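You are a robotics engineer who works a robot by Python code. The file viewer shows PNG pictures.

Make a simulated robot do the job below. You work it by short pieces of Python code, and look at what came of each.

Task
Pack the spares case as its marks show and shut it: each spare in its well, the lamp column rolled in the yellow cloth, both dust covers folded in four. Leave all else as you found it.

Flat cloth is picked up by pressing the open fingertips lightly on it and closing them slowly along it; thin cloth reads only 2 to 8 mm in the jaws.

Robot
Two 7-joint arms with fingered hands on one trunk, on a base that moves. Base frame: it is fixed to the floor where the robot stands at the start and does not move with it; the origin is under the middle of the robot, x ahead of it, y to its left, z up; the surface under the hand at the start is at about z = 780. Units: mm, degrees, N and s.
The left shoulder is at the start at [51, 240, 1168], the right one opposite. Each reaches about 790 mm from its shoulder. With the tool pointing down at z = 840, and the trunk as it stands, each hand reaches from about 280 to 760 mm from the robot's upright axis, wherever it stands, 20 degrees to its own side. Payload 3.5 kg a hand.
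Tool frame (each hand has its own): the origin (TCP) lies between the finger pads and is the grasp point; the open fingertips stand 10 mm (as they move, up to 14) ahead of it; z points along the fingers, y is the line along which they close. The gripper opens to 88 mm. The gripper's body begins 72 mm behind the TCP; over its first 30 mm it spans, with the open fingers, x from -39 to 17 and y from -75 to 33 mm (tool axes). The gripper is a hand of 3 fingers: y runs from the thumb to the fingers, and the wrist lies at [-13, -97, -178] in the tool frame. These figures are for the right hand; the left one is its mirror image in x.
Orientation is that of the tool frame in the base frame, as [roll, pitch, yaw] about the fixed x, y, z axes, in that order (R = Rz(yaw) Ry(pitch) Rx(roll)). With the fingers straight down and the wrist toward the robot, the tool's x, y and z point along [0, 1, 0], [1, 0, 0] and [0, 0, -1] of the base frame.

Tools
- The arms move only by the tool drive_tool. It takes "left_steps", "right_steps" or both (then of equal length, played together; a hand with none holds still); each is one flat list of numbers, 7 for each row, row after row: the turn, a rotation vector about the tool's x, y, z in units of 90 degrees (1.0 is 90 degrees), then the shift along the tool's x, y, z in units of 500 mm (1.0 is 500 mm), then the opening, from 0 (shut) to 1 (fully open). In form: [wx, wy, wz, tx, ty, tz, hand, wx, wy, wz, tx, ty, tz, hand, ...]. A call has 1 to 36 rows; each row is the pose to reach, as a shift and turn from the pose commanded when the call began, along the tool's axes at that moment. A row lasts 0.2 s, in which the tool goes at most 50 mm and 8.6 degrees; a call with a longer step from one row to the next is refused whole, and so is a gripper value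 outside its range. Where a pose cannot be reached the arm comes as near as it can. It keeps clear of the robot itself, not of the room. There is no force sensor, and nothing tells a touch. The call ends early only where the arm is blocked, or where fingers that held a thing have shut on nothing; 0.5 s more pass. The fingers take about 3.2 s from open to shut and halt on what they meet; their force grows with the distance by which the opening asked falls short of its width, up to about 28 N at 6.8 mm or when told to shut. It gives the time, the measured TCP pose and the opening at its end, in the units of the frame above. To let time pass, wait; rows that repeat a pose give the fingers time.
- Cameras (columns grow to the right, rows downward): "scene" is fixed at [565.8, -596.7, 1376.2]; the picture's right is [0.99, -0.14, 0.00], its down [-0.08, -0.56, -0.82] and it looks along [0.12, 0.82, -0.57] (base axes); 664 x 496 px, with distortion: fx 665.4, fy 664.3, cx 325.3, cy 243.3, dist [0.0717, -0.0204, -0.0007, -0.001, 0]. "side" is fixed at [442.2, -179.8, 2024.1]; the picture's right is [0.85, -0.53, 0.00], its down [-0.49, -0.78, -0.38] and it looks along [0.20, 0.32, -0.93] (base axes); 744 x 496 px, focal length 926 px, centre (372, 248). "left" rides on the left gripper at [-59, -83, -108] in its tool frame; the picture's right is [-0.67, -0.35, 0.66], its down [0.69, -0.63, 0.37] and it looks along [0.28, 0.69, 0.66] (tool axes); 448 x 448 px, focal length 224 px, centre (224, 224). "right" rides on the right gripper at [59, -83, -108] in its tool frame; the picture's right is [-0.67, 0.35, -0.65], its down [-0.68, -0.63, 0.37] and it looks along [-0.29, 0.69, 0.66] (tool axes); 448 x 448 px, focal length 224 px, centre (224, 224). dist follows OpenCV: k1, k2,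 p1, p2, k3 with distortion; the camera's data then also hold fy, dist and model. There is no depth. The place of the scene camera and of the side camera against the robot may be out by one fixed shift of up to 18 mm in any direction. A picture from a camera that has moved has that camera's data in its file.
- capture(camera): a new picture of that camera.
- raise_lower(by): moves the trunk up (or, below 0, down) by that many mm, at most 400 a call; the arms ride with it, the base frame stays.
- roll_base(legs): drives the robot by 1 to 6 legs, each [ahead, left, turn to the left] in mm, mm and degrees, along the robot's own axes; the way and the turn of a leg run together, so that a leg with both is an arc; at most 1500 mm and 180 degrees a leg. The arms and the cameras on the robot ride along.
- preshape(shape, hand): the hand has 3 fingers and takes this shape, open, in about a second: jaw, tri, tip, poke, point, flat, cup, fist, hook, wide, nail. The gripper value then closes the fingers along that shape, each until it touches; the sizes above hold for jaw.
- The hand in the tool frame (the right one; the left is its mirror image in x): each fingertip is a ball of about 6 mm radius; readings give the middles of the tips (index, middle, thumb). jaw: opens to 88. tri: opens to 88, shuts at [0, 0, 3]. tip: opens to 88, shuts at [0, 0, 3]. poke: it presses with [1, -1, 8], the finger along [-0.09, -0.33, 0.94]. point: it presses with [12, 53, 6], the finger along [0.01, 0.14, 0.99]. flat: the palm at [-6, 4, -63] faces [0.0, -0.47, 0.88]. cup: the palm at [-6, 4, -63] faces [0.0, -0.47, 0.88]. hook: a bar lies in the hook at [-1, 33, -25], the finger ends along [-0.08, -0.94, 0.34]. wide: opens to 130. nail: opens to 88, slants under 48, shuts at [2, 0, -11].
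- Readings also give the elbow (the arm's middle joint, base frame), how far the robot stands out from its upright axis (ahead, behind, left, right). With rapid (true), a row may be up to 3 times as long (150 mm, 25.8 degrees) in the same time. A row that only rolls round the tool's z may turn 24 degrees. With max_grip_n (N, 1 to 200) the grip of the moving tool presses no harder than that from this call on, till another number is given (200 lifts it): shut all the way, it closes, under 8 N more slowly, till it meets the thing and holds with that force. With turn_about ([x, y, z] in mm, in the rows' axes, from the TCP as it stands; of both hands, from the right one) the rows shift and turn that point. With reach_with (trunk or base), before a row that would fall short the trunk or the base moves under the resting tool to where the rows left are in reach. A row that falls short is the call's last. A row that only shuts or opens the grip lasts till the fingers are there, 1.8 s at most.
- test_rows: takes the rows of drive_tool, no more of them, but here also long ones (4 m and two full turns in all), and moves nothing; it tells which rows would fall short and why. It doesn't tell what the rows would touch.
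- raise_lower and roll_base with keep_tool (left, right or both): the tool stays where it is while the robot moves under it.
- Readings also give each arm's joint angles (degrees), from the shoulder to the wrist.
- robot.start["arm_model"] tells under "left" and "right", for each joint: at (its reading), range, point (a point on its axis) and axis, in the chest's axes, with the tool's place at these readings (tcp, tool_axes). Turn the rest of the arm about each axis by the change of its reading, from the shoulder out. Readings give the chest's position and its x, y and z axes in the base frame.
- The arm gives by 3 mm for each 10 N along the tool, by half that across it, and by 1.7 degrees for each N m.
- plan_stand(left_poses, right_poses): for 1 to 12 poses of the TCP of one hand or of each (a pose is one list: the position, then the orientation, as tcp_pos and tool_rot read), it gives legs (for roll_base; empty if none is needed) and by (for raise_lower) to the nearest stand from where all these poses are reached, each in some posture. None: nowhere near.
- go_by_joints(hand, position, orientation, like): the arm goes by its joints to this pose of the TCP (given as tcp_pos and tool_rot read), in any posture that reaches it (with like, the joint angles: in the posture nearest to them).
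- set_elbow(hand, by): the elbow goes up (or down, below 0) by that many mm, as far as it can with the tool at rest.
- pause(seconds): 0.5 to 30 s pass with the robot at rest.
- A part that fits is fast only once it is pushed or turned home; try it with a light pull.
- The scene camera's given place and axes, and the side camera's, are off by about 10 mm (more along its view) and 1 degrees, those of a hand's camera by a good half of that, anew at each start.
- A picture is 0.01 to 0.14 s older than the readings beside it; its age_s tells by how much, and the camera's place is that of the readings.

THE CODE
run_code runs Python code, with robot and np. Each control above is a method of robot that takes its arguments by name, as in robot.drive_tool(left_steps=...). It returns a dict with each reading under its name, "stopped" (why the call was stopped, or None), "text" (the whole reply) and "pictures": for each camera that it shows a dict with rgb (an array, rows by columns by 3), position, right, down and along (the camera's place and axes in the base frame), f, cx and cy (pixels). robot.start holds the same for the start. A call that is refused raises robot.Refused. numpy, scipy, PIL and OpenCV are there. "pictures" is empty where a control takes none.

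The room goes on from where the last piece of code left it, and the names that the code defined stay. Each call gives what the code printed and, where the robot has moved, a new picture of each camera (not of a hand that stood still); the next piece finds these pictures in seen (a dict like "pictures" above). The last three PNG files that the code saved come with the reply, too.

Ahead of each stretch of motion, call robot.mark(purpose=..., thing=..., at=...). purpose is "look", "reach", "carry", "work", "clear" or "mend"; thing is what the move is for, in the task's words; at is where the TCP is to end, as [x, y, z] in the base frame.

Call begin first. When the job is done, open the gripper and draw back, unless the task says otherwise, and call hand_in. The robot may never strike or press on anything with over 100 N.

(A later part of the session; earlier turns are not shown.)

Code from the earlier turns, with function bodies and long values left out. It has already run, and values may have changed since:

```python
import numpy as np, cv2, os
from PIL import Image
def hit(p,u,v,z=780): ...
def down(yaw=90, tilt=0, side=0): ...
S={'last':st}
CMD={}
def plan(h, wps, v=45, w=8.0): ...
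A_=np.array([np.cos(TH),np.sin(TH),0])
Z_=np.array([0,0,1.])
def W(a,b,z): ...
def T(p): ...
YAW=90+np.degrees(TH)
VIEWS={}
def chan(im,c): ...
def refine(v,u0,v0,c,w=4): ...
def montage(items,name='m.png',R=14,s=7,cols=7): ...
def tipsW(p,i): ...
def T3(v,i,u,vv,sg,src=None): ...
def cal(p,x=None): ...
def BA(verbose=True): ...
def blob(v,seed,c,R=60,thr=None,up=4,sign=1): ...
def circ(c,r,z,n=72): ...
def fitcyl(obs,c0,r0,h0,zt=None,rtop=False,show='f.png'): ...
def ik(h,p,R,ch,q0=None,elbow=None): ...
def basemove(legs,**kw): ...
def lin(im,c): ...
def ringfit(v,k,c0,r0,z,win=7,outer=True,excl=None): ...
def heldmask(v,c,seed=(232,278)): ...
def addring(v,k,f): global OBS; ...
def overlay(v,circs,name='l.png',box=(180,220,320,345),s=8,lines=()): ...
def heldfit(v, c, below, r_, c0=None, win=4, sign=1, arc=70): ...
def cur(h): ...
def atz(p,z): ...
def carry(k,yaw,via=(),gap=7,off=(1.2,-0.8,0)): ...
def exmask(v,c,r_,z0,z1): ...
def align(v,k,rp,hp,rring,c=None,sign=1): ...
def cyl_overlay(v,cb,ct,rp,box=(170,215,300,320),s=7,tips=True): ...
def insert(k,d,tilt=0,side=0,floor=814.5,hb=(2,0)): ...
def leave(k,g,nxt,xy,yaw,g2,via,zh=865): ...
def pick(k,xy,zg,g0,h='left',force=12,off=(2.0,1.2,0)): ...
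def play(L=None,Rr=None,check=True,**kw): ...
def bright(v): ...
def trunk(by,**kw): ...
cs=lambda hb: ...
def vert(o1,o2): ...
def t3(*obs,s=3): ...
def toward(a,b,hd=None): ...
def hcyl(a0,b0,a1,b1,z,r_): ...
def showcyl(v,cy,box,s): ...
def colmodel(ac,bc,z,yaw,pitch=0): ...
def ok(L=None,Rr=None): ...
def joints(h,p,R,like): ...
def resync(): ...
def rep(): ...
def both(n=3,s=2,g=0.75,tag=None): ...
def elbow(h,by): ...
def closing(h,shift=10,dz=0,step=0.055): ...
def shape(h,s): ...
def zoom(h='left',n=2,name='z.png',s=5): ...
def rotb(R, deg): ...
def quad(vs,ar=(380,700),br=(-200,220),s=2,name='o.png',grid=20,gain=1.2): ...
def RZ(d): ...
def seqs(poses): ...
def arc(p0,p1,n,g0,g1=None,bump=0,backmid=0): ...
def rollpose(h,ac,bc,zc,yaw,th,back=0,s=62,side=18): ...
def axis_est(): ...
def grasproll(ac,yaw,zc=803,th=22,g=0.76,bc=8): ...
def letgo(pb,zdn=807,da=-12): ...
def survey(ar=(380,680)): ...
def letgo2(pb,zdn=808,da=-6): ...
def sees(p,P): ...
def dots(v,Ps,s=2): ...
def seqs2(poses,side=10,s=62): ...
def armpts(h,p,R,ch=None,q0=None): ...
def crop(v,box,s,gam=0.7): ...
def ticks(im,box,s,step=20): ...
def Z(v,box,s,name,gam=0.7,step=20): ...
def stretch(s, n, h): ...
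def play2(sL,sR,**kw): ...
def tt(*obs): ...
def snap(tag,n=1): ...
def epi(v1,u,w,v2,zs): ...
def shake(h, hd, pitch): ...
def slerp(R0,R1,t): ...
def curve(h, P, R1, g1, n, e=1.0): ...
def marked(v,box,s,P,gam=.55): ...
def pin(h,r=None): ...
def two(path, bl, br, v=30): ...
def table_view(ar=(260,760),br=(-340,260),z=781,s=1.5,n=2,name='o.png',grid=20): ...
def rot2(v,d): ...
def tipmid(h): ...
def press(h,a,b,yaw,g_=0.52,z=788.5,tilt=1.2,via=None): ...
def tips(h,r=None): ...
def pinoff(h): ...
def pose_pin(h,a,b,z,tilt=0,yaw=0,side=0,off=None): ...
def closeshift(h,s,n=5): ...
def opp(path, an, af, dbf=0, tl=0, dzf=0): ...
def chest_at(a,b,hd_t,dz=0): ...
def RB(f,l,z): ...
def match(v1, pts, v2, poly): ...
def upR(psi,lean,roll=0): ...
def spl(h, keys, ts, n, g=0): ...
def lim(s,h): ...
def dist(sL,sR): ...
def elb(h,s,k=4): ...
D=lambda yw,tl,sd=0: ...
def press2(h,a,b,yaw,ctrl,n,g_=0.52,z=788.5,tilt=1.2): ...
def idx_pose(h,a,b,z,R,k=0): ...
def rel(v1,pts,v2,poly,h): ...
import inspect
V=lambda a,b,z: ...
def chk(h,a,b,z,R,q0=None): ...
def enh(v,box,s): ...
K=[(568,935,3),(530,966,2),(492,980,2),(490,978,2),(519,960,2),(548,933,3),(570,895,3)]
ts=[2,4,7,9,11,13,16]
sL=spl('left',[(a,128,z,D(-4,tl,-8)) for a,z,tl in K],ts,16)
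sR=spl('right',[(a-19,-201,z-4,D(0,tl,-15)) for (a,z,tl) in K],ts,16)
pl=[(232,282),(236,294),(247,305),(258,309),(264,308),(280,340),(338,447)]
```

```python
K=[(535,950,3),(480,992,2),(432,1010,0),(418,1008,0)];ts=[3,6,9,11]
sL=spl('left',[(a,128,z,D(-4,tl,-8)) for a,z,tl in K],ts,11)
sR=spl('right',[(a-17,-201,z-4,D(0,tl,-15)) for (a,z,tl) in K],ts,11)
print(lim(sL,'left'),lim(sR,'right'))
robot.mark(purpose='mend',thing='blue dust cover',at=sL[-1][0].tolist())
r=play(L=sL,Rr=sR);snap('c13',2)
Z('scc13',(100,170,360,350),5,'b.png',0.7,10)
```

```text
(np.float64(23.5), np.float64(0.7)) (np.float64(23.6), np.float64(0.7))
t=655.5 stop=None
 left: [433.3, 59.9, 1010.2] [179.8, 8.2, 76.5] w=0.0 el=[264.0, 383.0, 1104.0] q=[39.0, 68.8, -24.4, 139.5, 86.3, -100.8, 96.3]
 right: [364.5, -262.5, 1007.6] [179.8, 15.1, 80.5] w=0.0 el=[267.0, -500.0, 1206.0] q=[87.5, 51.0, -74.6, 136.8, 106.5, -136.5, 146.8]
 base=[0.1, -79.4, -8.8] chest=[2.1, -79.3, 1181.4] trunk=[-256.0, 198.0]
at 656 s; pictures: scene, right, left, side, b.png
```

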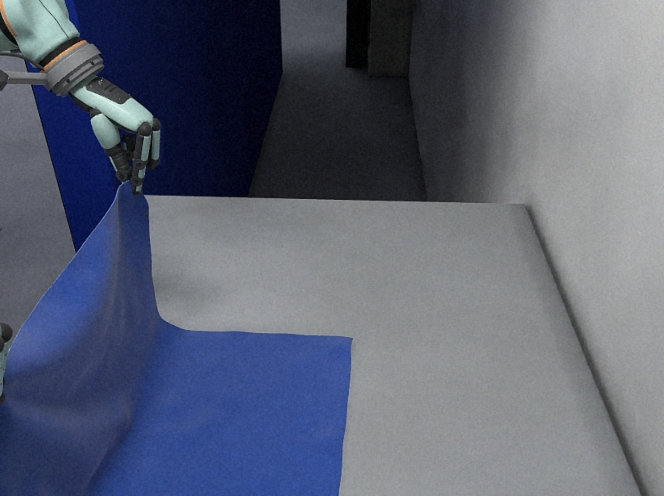

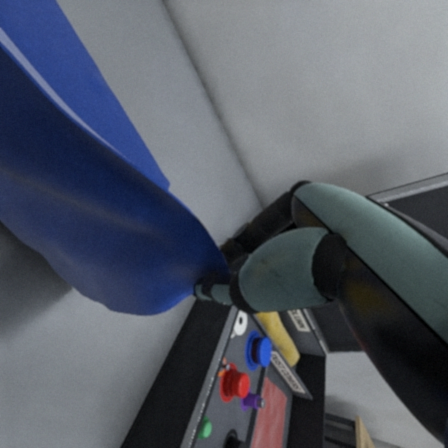

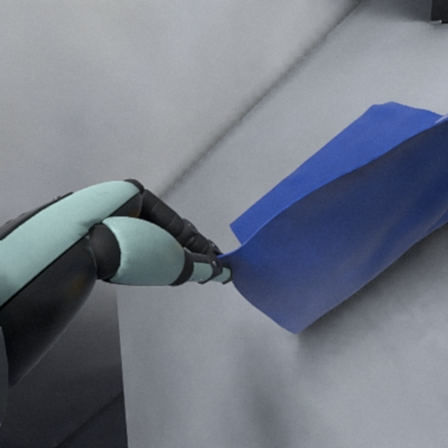

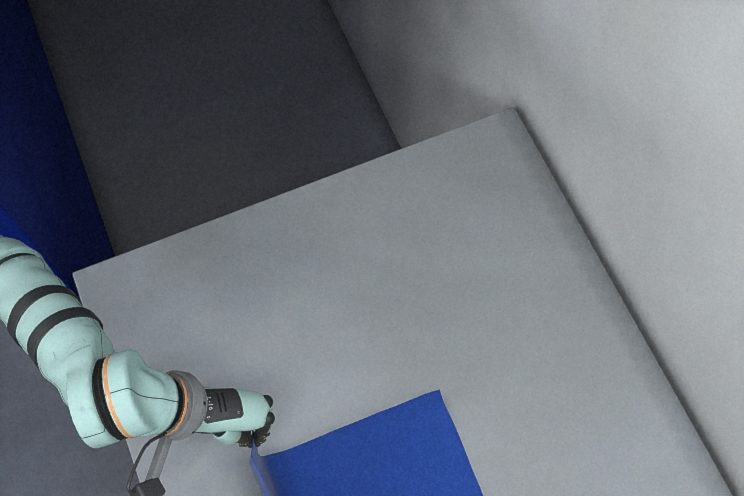

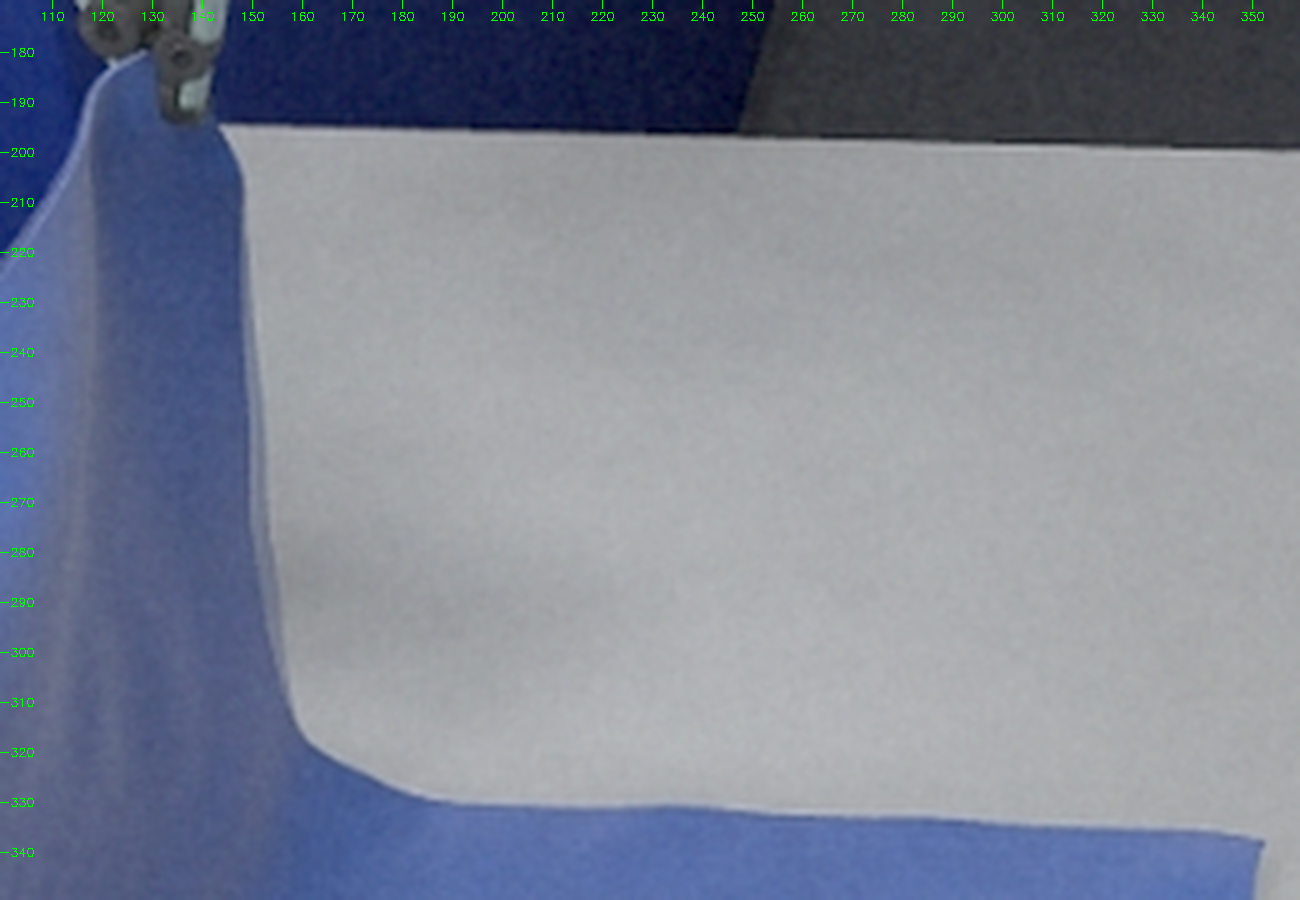

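```python
def edge_curve(v,box,thr=25):
    im=VIEWS[v]['rgb'].astype(float);m=(im[...,2]-im[...,0])
    sub=cv2.resize(m[box[1]:box[3],box[0]:box[2]],None,fx=8,fy=8,interpolation=cv2.INTER_CUBIC)
    sub=cv2.GaussianBlur(sub,(0,0),6)
    cs,_=cv2.findContours((sub>thr).astype(np.uint8),cv2.RETR_EXTERNAL,cv2.CHAIN_APPROX_NONE)
    c=max(cs,key=len)[:,0,:].astype(float)
    k=(c[:,0]>3)&(c[:,1]>3)&(c[:,0]<sub.shape[1]-4)&(c[:,1]<sub.shape[0]-4)
    return (c[k]+0.5)/8-0.5+np.array(box[:2])
def onplane_b(v,u,w,b):
    c=cal(v);X0=hit(c,u,w,700);X1=hit(c,u,w,1000);t0,t1=T(X0),T(X1);f=(b-t0[1])/(t1[1]-t0[1]);return t0+(t1-t0)*f
import matplotlib;matplotlib.use('Agg');import matplotlib.pyplot as plt
fig,ax=plt.subplots(2,1,figsize=(12,9))
for v,box,b in [('scc7',(140,205,395,350),146),('scc13',(140,205,345,345),150)]:
    c=edge_curve(v,box);P=np.array([onplane_b(v,u,w,b) for u,w in c[::4]]);P=P[:,[0,2]]
    if P[0,0]<P[-1,0]:P=P[::-1]
    from scipy.ndimage import gaussian_filter1d as gf
    Q=gf(P,4,axis=0,mode='nearest');d=np.diff(Q,axis=0);s=np.cumsum(np.hypot(*d.T));ang=np.degrees(np.unwrap(np.arctan2(d[:,1],-d[:,0])))
    s=s+({'scc7':725,'scc13':665}[v]-P[0,0])
    ax[0].plot(P[:,0],P[:,1],'.',ms=2);ax[1].plot(s,ang)
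ax[0].set_aspect('equal');ax[1].set_xticks(np.arange(0,474,36.46));ax[1].grid();ax[1].set_ylim(-15,100);plt.savefig('a.png')
```

```text
Traceback (most recent call last):
  File "code265", line 11, in <module>
    import matplotlib;matplotlib.use('Agg');import matplotlib.pyplot as plt
    ^^^^^^^^^^^^^^^^^
ModuleNotFoundError: No module named 'matplotlib'
at 656 s; pictures: none, as the robot has not moved
```

```python
from scipy.ndimage import gaussian_filter1d as gf
img=np.full((700,1400,3),255,np.uint8)
for k in range(14): cv2.line(img,(int(k*36.46*2.9),0),(int(k*36.46*2.9),699),(200,200,200),1);cv2.putText(img,str(round(k*36.46)),(int(k*36.46*2.9)+2,690),0,0.5,(0,0,0))
for v,box,b,col in [('scc7',(140,205,395,350),146,(255,0,0)),('scc13',(140,205,345,345),150,(0,0,255))]:
    c=edge_curve(v,box);P=np.array([onplane_b(v,u,w,b) for u,w in c[::4]]);P=P[:,[0,2]]
    if P[0,0]<P[-1,0]:P=P[::-1]
    Q=gf(P,4,axis=0,mode='nearest');d=np.diff(Q,axis=0);s=np.cumsum(np.hypot(*d.T));ang=np.degrees(np.unwrap(np.arctan2(d[:,1],-d[:,0])))
    s=s+({'scc7':725,'scc13':665}[v]-P[0,0])
    cv2.polylines(img,[np.c_[s*2.9,600-ang*5.5].astype(np.int32)],False,col,2)
Image.fromarray(img).save('a.png')
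```

```text
at 656 s; pictures: a.png
```

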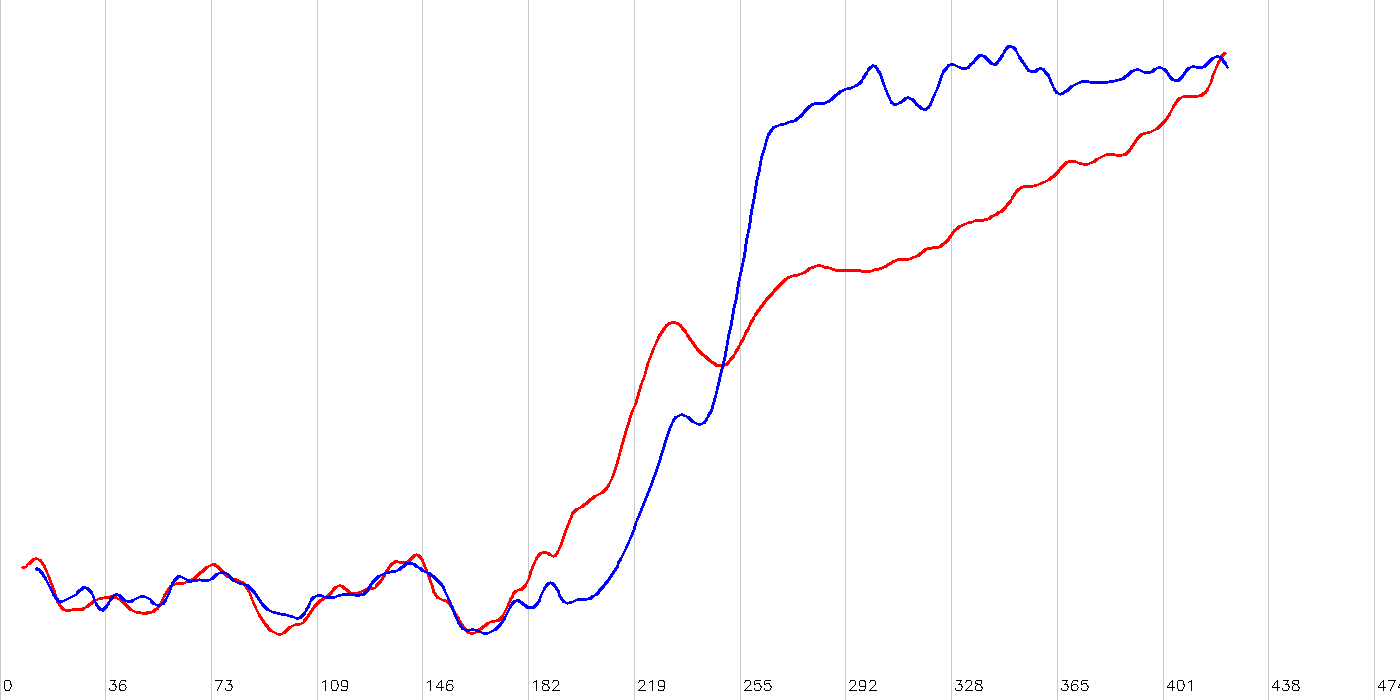

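```python
K=[(465,998,1),(505,982,2),(523,945,3),(543,905,3),(565,880,3)];ts=[2,5,7,9,11]
sL=spl('left',[(a,128,z,D(-4,tl,-8)) for a,z,tl in K],ts,11)
sR=spl('right',[(a-17,-201,z-4,D(0,tl,-15)) for (a,z,tl) in K],ts,11)
print(lim(sL,'left'),lim(sR,'right'))
robot.mark(purpose='mend',thing='blue dust cover',at=sL[-1][0].tolist())
r=play(L=sL,Rr=sR);snap('c14',2)
Z('scc14',(140,255,360,350),6,'b.png',0.7,10)
```

```text
(np.float64(25.5), np.float64(0.5)) (np.float64(25.5), np.float64(0.5))
t=659.0 stop=None
 left: [579.3, 35.0, 882.2] [176.9, 8.2, 76.2] w=0.0 el=[287.0, 305.0, 1013.0] q=[38.8, 46.4, -32.6, 101.8, 58.6, -77.2, 65.4]
 right: [509.5, -287.5, 879.5] [176.9, 15.2, 79.5] w=0.0 el=[258.0, -480.0, 1083.0] q=[66.3, 39.8, -69.7, 101.1, 60.7, -106.7, 105.4]
 base=[0.1, -79.4, -8.8] chest=[3.9, -79.6, 1179.9] trunk=[-256.0, 198.0]
at 660 s; pictures: scene, right, left, side, b.png
```

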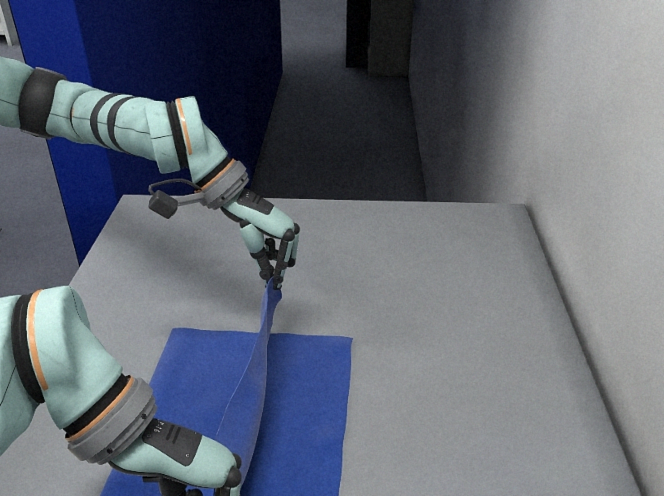

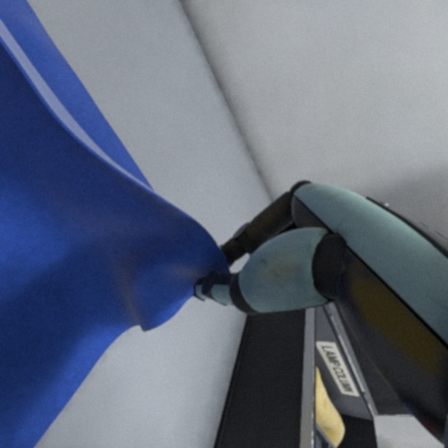

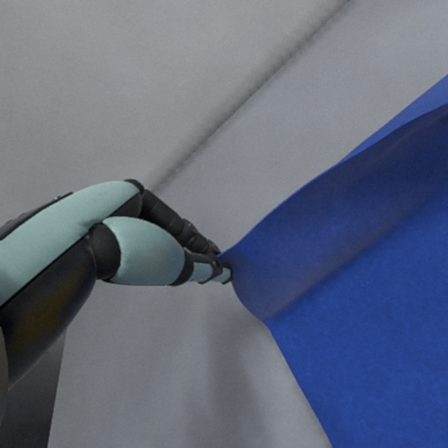

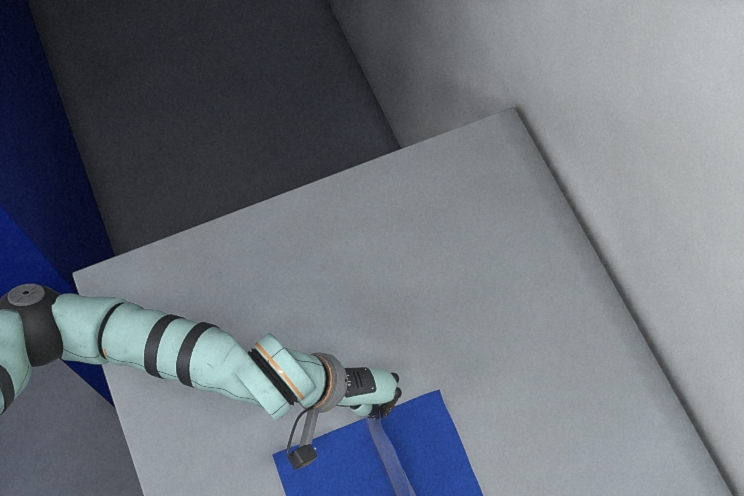

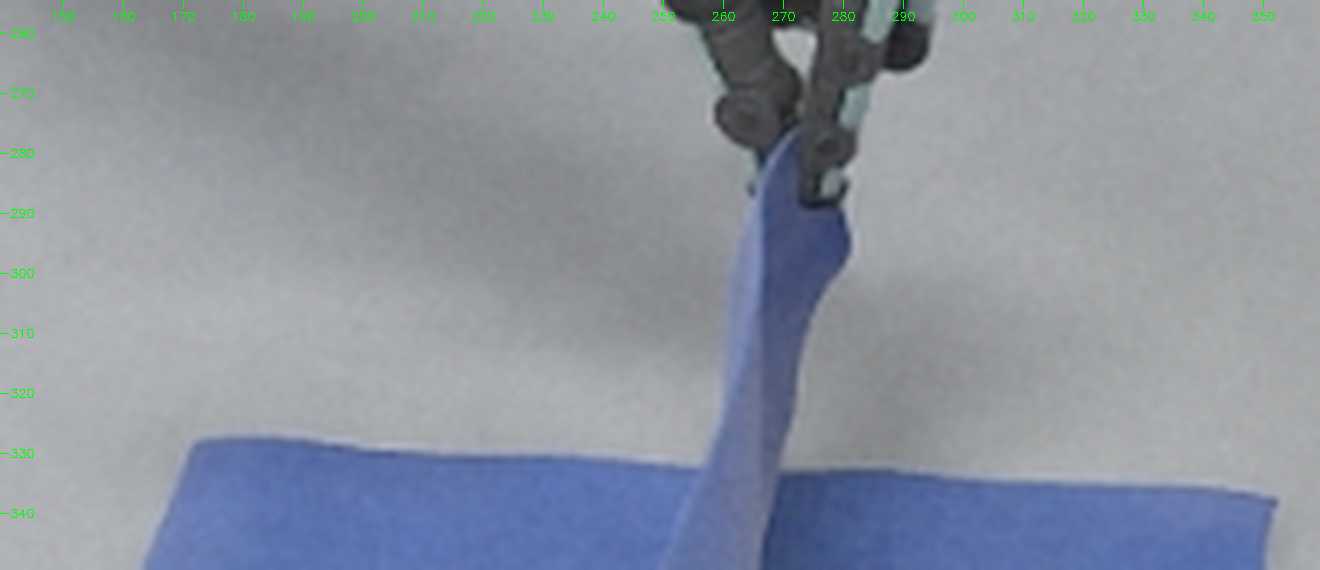

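```python
tt(('sic14',273,455),('scc14',172,328))
print(T(hit(cal('scc14'),101,495,783)),T(hit(cal('sic14'),286,495,783)))
pl=[(232,282),(236,297),(250,312),(267,325),(290,365),(330,447)]
match('scc14',[(281,295),(276,304),(273,315),(272,325),(269,333)],'lc14',pl)
for v,pts in [('rc14',[(130,327),(105,340),(60,397),(20,447),(152,190),(100,108)]),('lc14',[(447,72),(345,160),(270,330),(330,447)])]:
    print(v,[T(hit(cal(v),u,w,782)).round()[:2].tolist() for u,w in pts])
print(T(pin('left')),T(pin('right')))
Z('rc14',(0,150,280,448),4,'a.png',0.5,20)
```

```text
[427.  151.7 783.8] [[-0.1, 0.1], [0.2, -0.0]]
[416.15 -96.72 783.  ] [424.57  97.65 783.  ]
(281, 295) [573. 139. 852.] [232. 282.] 5.5
(276, 304) [567. 146. 834.] [238. 300.] 0.3
(273, 315) [561. 148. 814.] [251. 313.] 0.0
(272, 325) [559. 150. 795.] [261. 321.] 0.0
(269, 333) [555. 151. 780.] [269. 329.] 0.5
rc14 [[530.0, -234.0], [512.0, -221.0], [474.0, -217.0], [450.0, -215.0], [645.0, -164.0], [654.0, -78.0]]
lc14 [[647.0, -157.0], [648.0, -26.0], [553.0, 151.0], [471.0, 155.0]]
[565.13 128.39 879.05] [ 548.5  -201.19  875.74]
at 660 s; pictures: a.png
```

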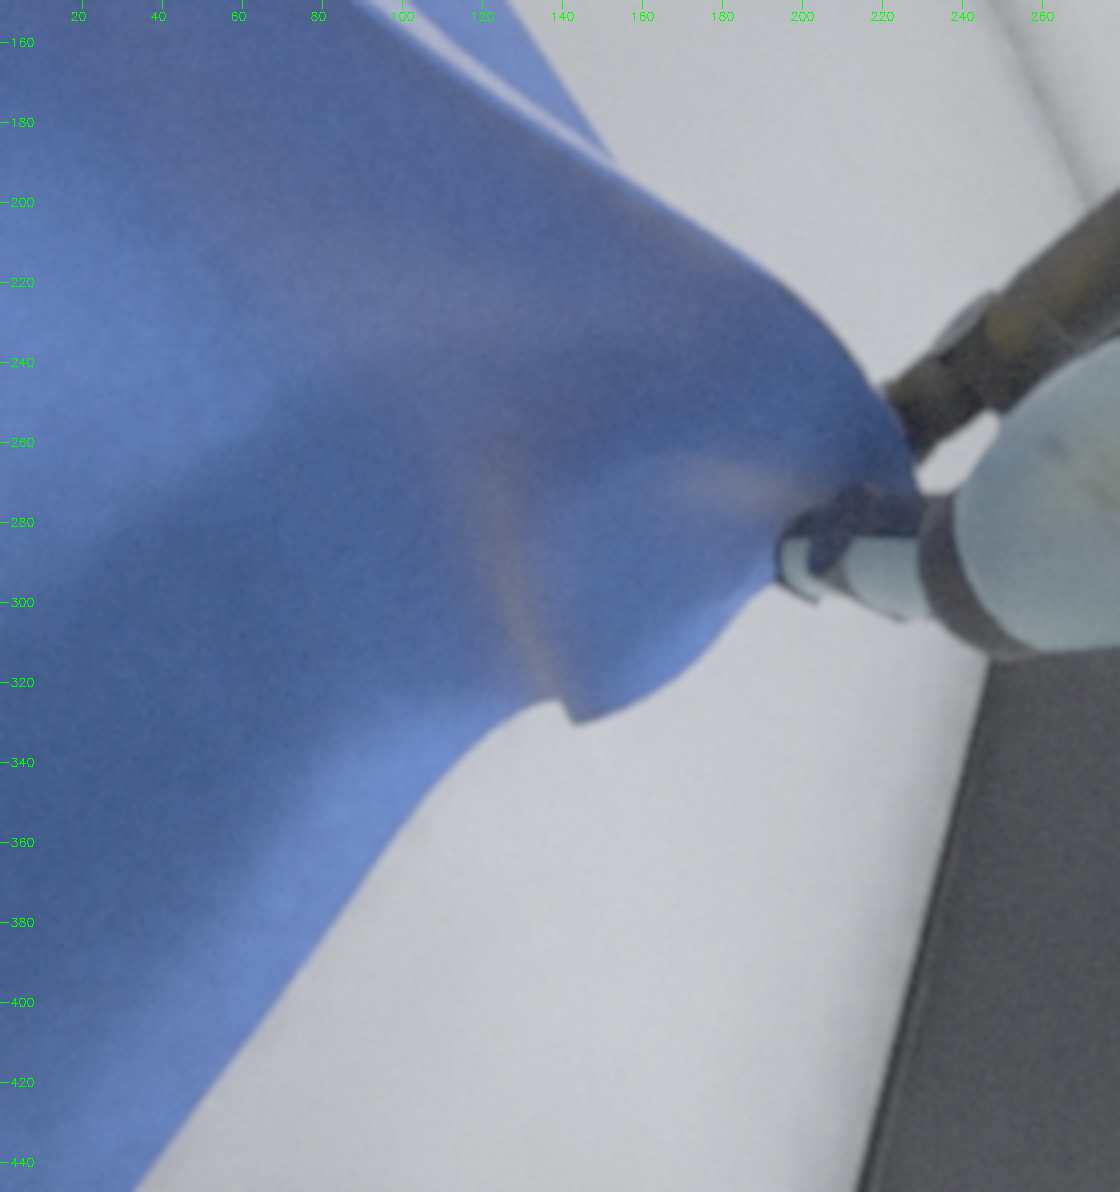

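```python
K=[(600,846,3),(626,816,2),(639,798,1)];ts=[3,6,9]
sL=spl('left',[(a,129,z,D(-3,tl,-7)) for a,z,tl in K],ts,9)
sR=spl('right',[(a-18,-201,z-dz,D(0,tl,-14)) for (a,z,tl),dz in zip(K,[2,1,0])],ts,9)
robot.mark(purpose='mend',thing='blue dust cover',at=sL[-1][0].tolist())
r=play(L=sL,Rr=sR);snap('c15',2)
Z('scc15',(140,280,400,496),5,'b.png',0.7,10)
```

```text
t=661.7 stop=None
 left: [652.2, 24.1, 800.4] [178.9, 7.2, 77.2] w=0.0 el=[319.0, 237.0, 1004.0] q=[46.8, 34.5, -37.4, 69.6, 53.9, -59.7, 47.9]
 right: [581.6, -299.7, 801.8] [178.7, 14.2, 80.2] w=0.0 el=[273.0, -431.0, 1059.0] q=[66.0, 29.1, -72.3, 70.8, 49.6, -80.6, 87.6]
 base=[0.1, -79.4, -8.8] chest=[4.1, -79.8, 1179.9] trunk=[-256.0, 198.0]
at 662 s; pictures: scene, right, left, side, b.png
```

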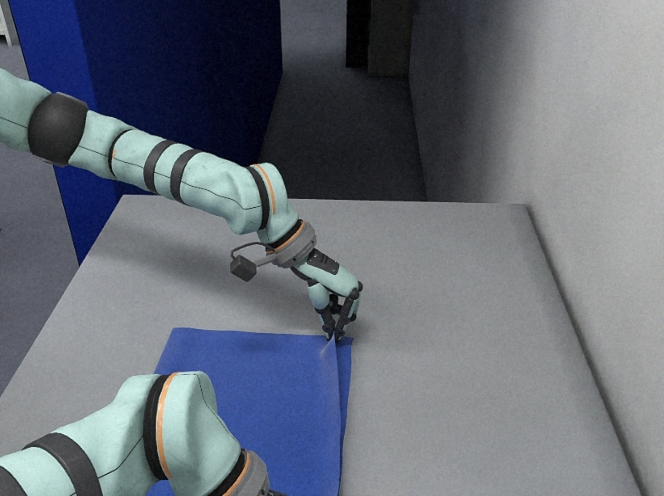

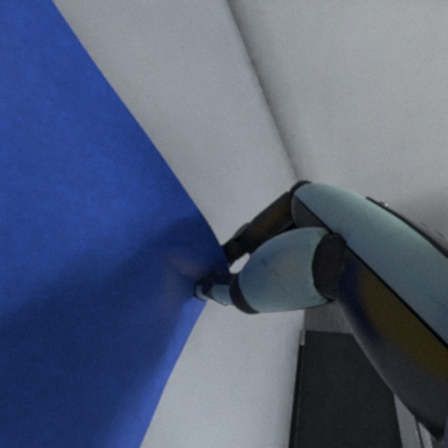

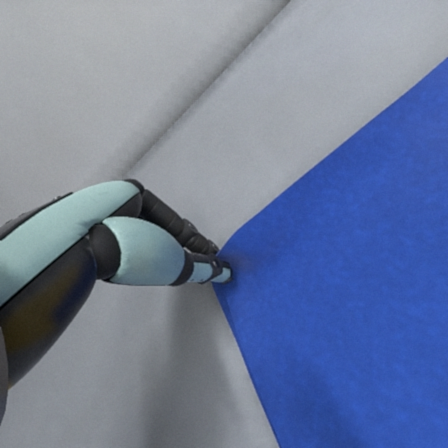

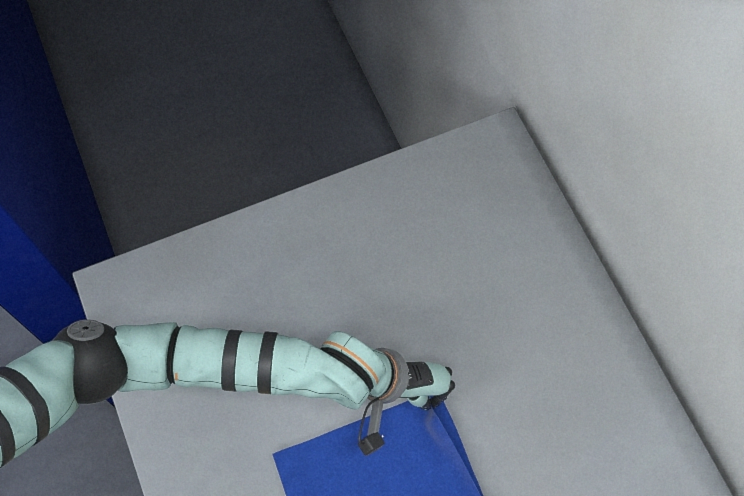

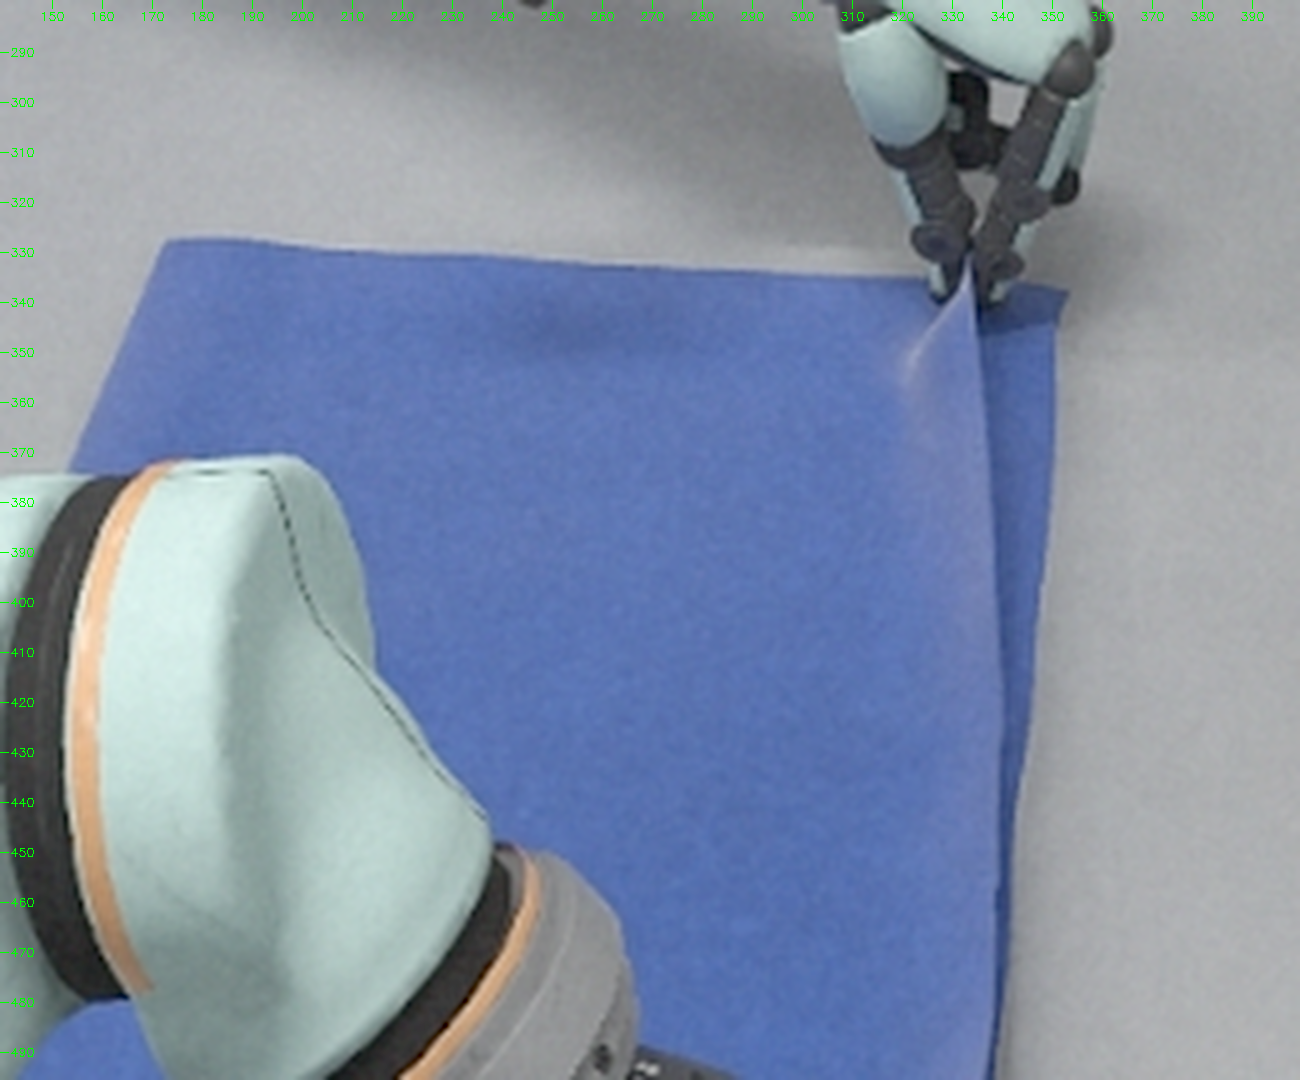

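```python
out=[]
for h in('left','right'):
    p,R,g=CMD[h]
    out.append([(p,R,0.4),(p+A_*8,R,0.42),(p+A_*18+Z_*2,R,0.44),(p+A_*26+Z_*12,R,0.45),(p+A_*26+Z_*35,R,0.45),(p+A_*15+Z_*65,R,0.45)])
robot.mark(purpose='clear',thing='blue dust cover',at=out[0][-1][0].tolist())
r=play(L=out[0],Rr=out[1]);snap('c16',2)
table_view((380,720),(-260,200),z=782,s=2.5)
```

```text
t=664.9 stop=None
 left: [667.7, 21.9, 864.1] [179.0, 7.3, 77.2] w=38.4 el=[336.0, 240.0, 1030.0] q=[51.7, 36.8, -35.2, 72.8, 60.3, -68.8, 50.4]
 right: [597.0, -302.0, 866.6] [179.0, 14.1, 80.2] w=39.2 el=[284.0, -439.0, 1092.0] q=[71.3, 32.1, -69.2, 74.2, 58.0, -86.8, 85.5]
 base=[0.1, -79.4, -8.8] chest=[4.5, -79.7, 1180.1] trunk=[-256.0, 198.0]
at 665 s; pictures: scene, right, left, side
```

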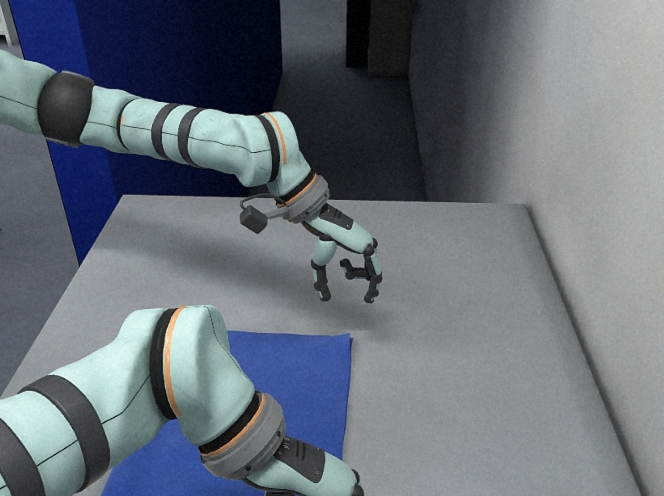

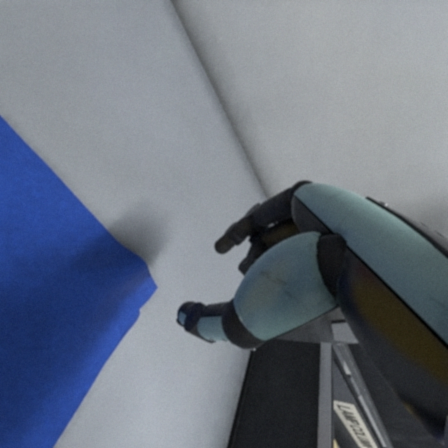

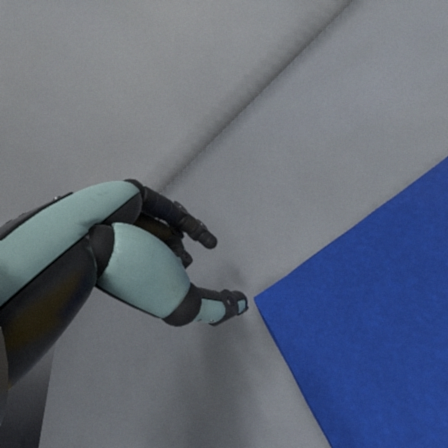

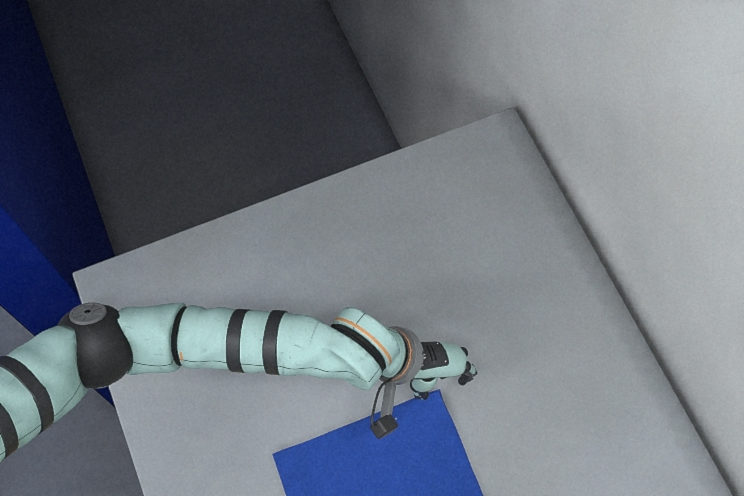

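```python
for v,pts in [('rc16',[(158,288),(148,268),(115,238),(60,180),(0,115),(140,313),(100,372),(54,447)]),('lc16',[(254,298),(340,238),(447,155),(290,370),(331,447)]),('sic16',[(439,390),(483,495),(273,455),(286,495)]),('scc16',[(352,338),(350,334),(344,460),(103,495)])]:
    print(v,[T(hit(cal(v),u,w,782)).round()[:2].tolist() for u,w in pts])
Z('rc16',(60,210,200,380),6,'a.png',0.6,10)
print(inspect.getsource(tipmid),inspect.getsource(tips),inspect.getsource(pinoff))
print(S['last']['text'][-1500:])
```

```text
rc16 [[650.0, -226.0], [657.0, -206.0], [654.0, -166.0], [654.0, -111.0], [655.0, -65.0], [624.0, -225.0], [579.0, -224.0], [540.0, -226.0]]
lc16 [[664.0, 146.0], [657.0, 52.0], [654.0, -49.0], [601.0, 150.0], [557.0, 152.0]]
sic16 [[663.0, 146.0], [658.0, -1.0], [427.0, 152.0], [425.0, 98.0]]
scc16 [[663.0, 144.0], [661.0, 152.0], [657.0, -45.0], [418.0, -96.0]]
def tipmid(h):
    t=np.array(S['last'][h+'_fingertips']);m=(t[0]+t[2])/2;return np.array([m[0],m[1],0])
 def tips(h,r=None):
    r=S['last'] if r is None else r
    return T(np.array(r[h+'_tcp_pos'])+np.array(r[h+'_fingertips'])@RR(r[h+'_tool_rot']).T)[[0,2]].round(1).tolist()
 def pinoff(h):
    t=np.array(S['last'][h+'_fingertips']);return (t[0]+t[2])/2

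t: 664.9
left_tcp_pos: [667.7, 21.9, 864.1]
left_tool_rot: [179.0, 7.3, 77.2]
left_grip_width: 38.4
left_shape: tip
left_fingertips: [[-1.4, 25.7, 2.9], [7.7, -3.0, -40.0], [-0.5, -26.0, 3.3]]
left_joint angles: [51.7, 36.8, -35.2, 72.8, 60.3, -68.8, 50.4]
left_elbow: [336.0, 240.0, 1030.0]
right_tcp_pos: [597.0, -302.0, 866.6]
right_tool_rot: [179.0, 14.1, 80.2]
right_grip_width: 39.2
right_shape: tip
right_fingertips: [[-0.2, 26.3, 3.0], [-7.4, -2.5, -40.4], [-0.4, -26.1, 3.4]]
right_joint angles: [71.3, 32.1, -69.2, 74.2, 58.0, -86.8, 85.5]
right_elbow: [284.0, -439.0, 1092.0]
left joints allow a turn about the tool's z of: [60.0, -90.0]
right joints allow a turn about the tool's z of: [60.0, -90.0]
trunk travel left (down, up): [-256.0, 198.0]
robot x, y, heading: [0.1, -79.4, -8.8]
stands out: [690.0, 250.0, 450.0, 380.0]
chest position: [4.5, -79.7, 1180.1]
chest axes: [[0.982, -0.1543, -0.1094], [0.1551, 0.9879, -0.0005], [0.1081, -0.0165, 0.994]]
at 665 s; pictures: a.png
```

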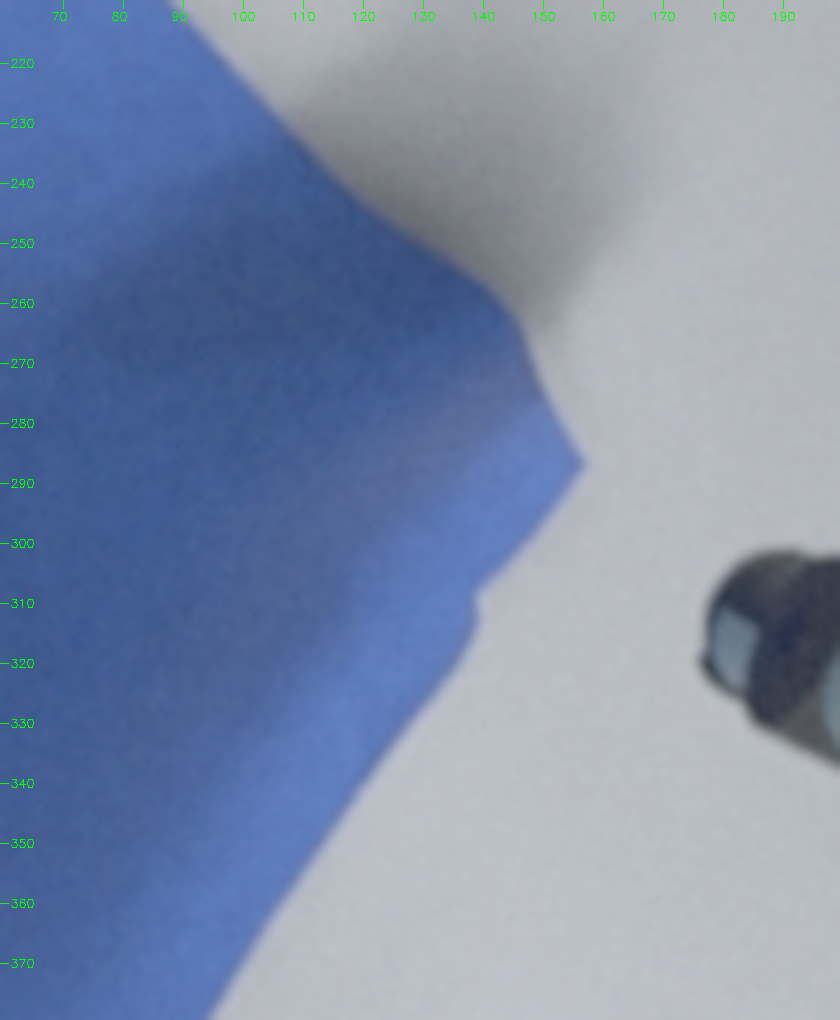

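```python
def pressplan(h,a,b,yaw,ctrl,n,g_,z,tilt=1.2):
    R=down(YAW+yaw,tilt);p=W(a,b,z)-R@tipmid(h)
    s=curve(h,ctrl+[p+Z_*50,p+Z_*22],R,g_,n,e=1.15);sv=list(CMD[h]);CMD[h]=list(s[-1]);s+=plan(h,[(p+Z_*8,R,g_,15),(p,R,g_,4)]);CMD[h]=sv;return s
sL=pressplan('left',617,-37.5,-91.5,[W(645,70,875)],14,0.47,788.0)
sR=pressplan('right',456,-35,88.5,[W(520,-170,885)],14,0.47,788.0)
print(lim(sL,'left'),lim(sR,'right'),dist(sL,sR),ok(L=sL,Rr=sR));elb('left',sL,4);elb('right',sR,4)
```

```text
(np.float64(16.7), np.float64(7.3)) (np.float64(25.8), np.float64(7.4)) [311, 289, 266, 243, 220, 200, 183, 170, 162, 158, 158, 159, 160, 161, 161, 161, 161] left hand would fall short: row 12, 13, 14, 15, 16, 17 (row 12: the arm is stretched; short by 7.0 mm and 5.0 degrees; the last pose is in reach with the trunk moved by -100.0 mm; with reach_with the robot looks for a place from w
left 3 [ 55.  33. -37.  67.  77. -65.  14.] 0.0 [ 308.  269. 1032.] [ 570.  149. 1036.]
left 7 [ 60.  23. -35.  52.  94. -72. -22.] 0.0 [ 329.  214. 1037.] [ 597.  110. 1020.]
left 11 [ 79.  10. -75.  11. 149. -78. -68.] 6.7 [ 357.  113. 1093.] [ 625.   70. 1000.]
left 15 [ 77.   9. -85.  11. 158. -73. -73.] 16.7 [ 351.  110. 1079.] [614.  65. 973.]
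left 16 [ 77.   9. -85.  11. 158. -73. -74.] 18.0 [ 350.  110. 1077.] [613.  65. 970.]
right 3 [ 67.  42. -70.  98.  60. -75.  67.] 0.0 [ 335. -439. 1090.] [ 461. -184. 1048.]
right 7 [ 66.  40. -74. 100.  67. -57.  37.] 0.0 [ 336. -431. 1082.] [ 440. -168. 1030.]
right 11 [ 65.  32. -73.  87.  96. -52. -13.] 0.0 [ 340. -394. 1059.] [ 467. -143.  999.]
right 15 [ 63.  28. -73.  82.  96. -50. -18.] 0.0 [ 334. -380. 1041.] [ 466. -136.  968.]
right 16 [ 62.  28. -73.  81.  96. -50. -19.] 0.0 [ 333. -379. 1038.] [ 466. -136.  964.]
at 665 s; pictures: scene, side
```

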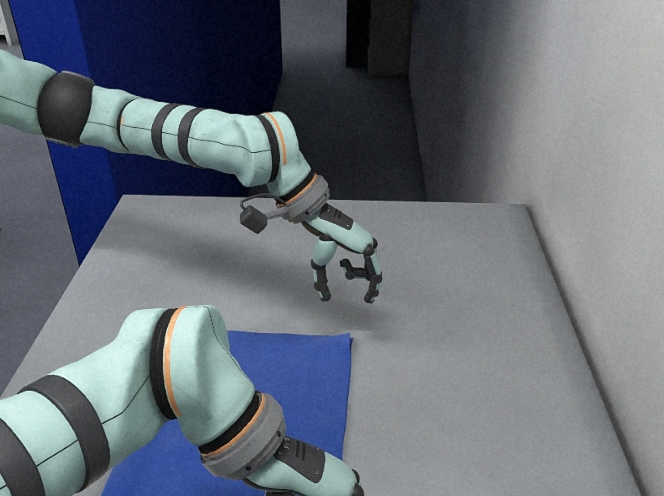

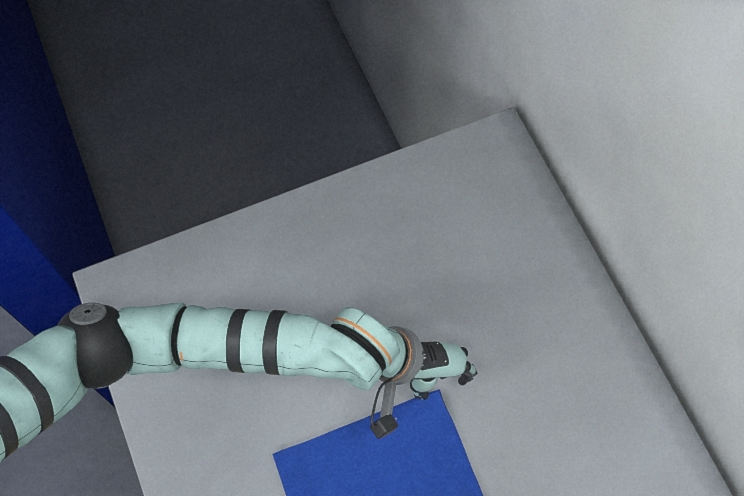

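```python
def pressplan(h,a,b,R,ctrl,n,g_,z):
    t=np.array(S['last'][h+'_fingertips']);m=(t[0]+t[2])/2
    p=W(a,b,z)-R@m     # z is the height of the middle of the two tips
    s=curve(h,ctrl+[p+Z_*50,p+Z_*22],R,g_,n,e=1.15);sv=list(CMD[h]);CMD[h]=list(s[-1]);s+=plan(h,[(p+Z_*8,R,g_,15),(p,R,g_,4)]);CMD[h]=sv;return s
RLf=D(-91.5,1.2,16);RRf=D(88.5,1.2,0)
sL=pressplan('left',614,-37.5,RLf,[W(635,70,875)],15,0.47,785.0)
sR=pressplan('right',456,-35,RRf,[W(520,-170,885)],15,0.47,785.0)
print(lim(sL,'left'),lim(sR,'right'),dist(sL,sR),ok(L=sL,Rr=sR));elb('left',sL,4);elb('right',sR,4)
```

```text
(np.float64(15.7), np.float64(6.9)) (np.float64(24.1), np.float64(6.9)) [312, 291, 270, 247, 225, 205, 187, 173, 162, 156, 154, 154, 156, 157, 158, 158, 158, 158] True
left 3 [ 53.  35. -39.  74.  68. -61.  21.] 0.0 [ 298.  283. 1028.] [ 549.  143. 1033.]
left 7 [ 55.  30. -42.  69.  80. -59. -12.] 0.0 [ 309.  255. 1025.] [ 556.  107. 1017.]
left 11 [ 58.  22. -41.  57.  94. -65. -48.] 0.0 [ 322.  211. 1025.] [574.  75. 999.]
left 15 [ 59.  17. -41.  47.  96. -65. -62.] 0.0 [ 324.  184. 1021.] [580.  64. 969.]
left 17 [ 59.  16. -40.  45.  96. -64. -64.] 0.0 [ 323.  179. 1019.] [580.  64. 961.]
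right 3 [ 67.  42. -70.  97.  59. -76.  69.] 0.0 [ 336. -438. 1091.] [ 464. -184. 1049.]
right 7 [ 66.  41. -73. 101.  65. -60.  42.] 0.0 [ 335. -434. 1084.] [ 440. -172. 1034.]
right 11 [ 66.  34. -74.  91.  89. -50.  -2.] 0.0 [ 341. -402. 1068.] [ 459. -148. 1006.]
right 15 [ 63.  29. -73.  83.  96. -51. -18.] 0.0 [ 335. -381. 1043.] [ 466. -136.  972.]
right 17 [ 62.  28. -73.  81.  96. -50. -19.] 0.0 [ 333. -379. 1039.] [ 466. -136.  964.]
at 665 s; pictures: scene, side
```

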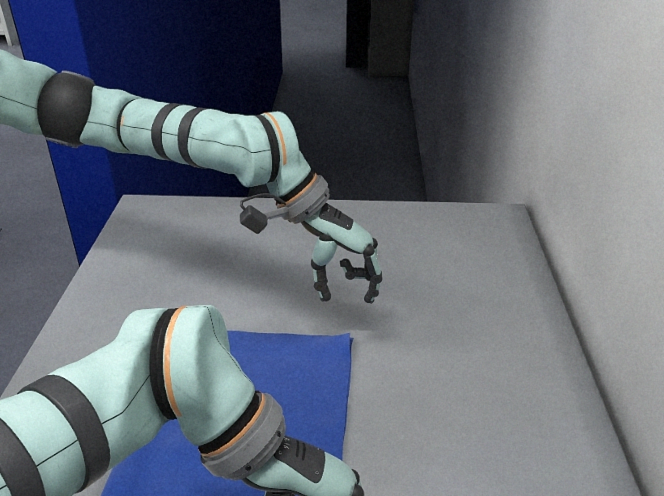

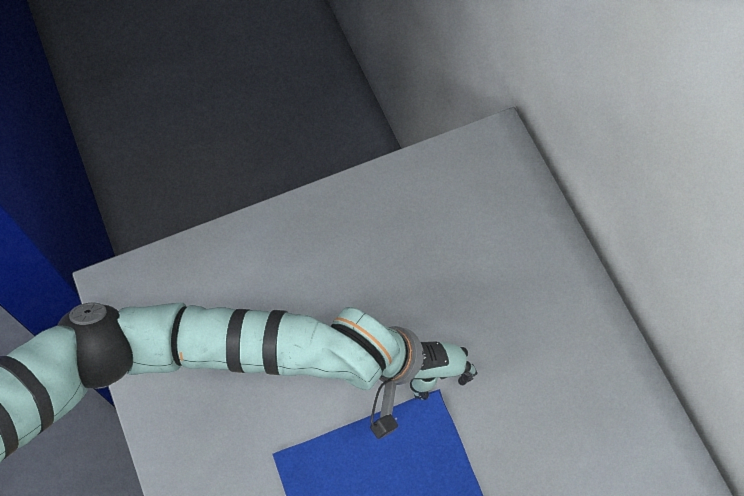

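```python
robot.mark(purpose='mend',thing='blue dust cover',at=sL[-1][0].tolist())
r=play(L=sL,Rr=sR)
for h in('left','right'):print(h,r[h+'_fingertips'],tips(h),T(CMD[h][0]).round(1),T(np.array(r[h+'_tcp_pos'])).round(1))
snap('c17',2)
```

```text
OFF left [-0.5 -0.1  2.5] 0.3
OFF right [-0.1 -0.   3.2] 0.2
t=668.9 stop=None
 left: [598.9, -138.5, 790.7] [178.9, -16.3, -10.7] w=40.9 el=[347.0, 125.0, 1023.0] q=[59.2, 16.6, -41.5, 45.5, 97.0, -63.9, -63.3]
 right: [443.5, -109.9, 791.4] [178.9, 0.1, 168.9] w=41.2 el=[269.0, -430.0, 1052.0] q=[64.8, 28.7, -76.8, 81.7, 97.3, -47.5, -18.8]
 base=[0.1, -79.4, -8.8] chest=[0.7, -79.8, 1181.3] trunk=[-256.0, 198.0]
left [[0.2, 26.5, 2.5], [7.7, -3.0, -40.0], [1.2, -28.2, 2.8]] [[613.7, -64.3, 788.8], [616.2, -9.7, 787.8]] [614.1 -37.6 788.2] [613.5 -37.8 790.7]
right [[-0.2, 26.3, 3.0], [-7.4, -2.5, -40.4], [-1.0, -27.2, 1.7]] [[456.5, -8.9, 788.9], [455.8, -62.4, 789.2]] [455.7 -35.2 788.2] [455.6 -35.2 791.4]
at 669 s; pictures: scene, right, left, side
```

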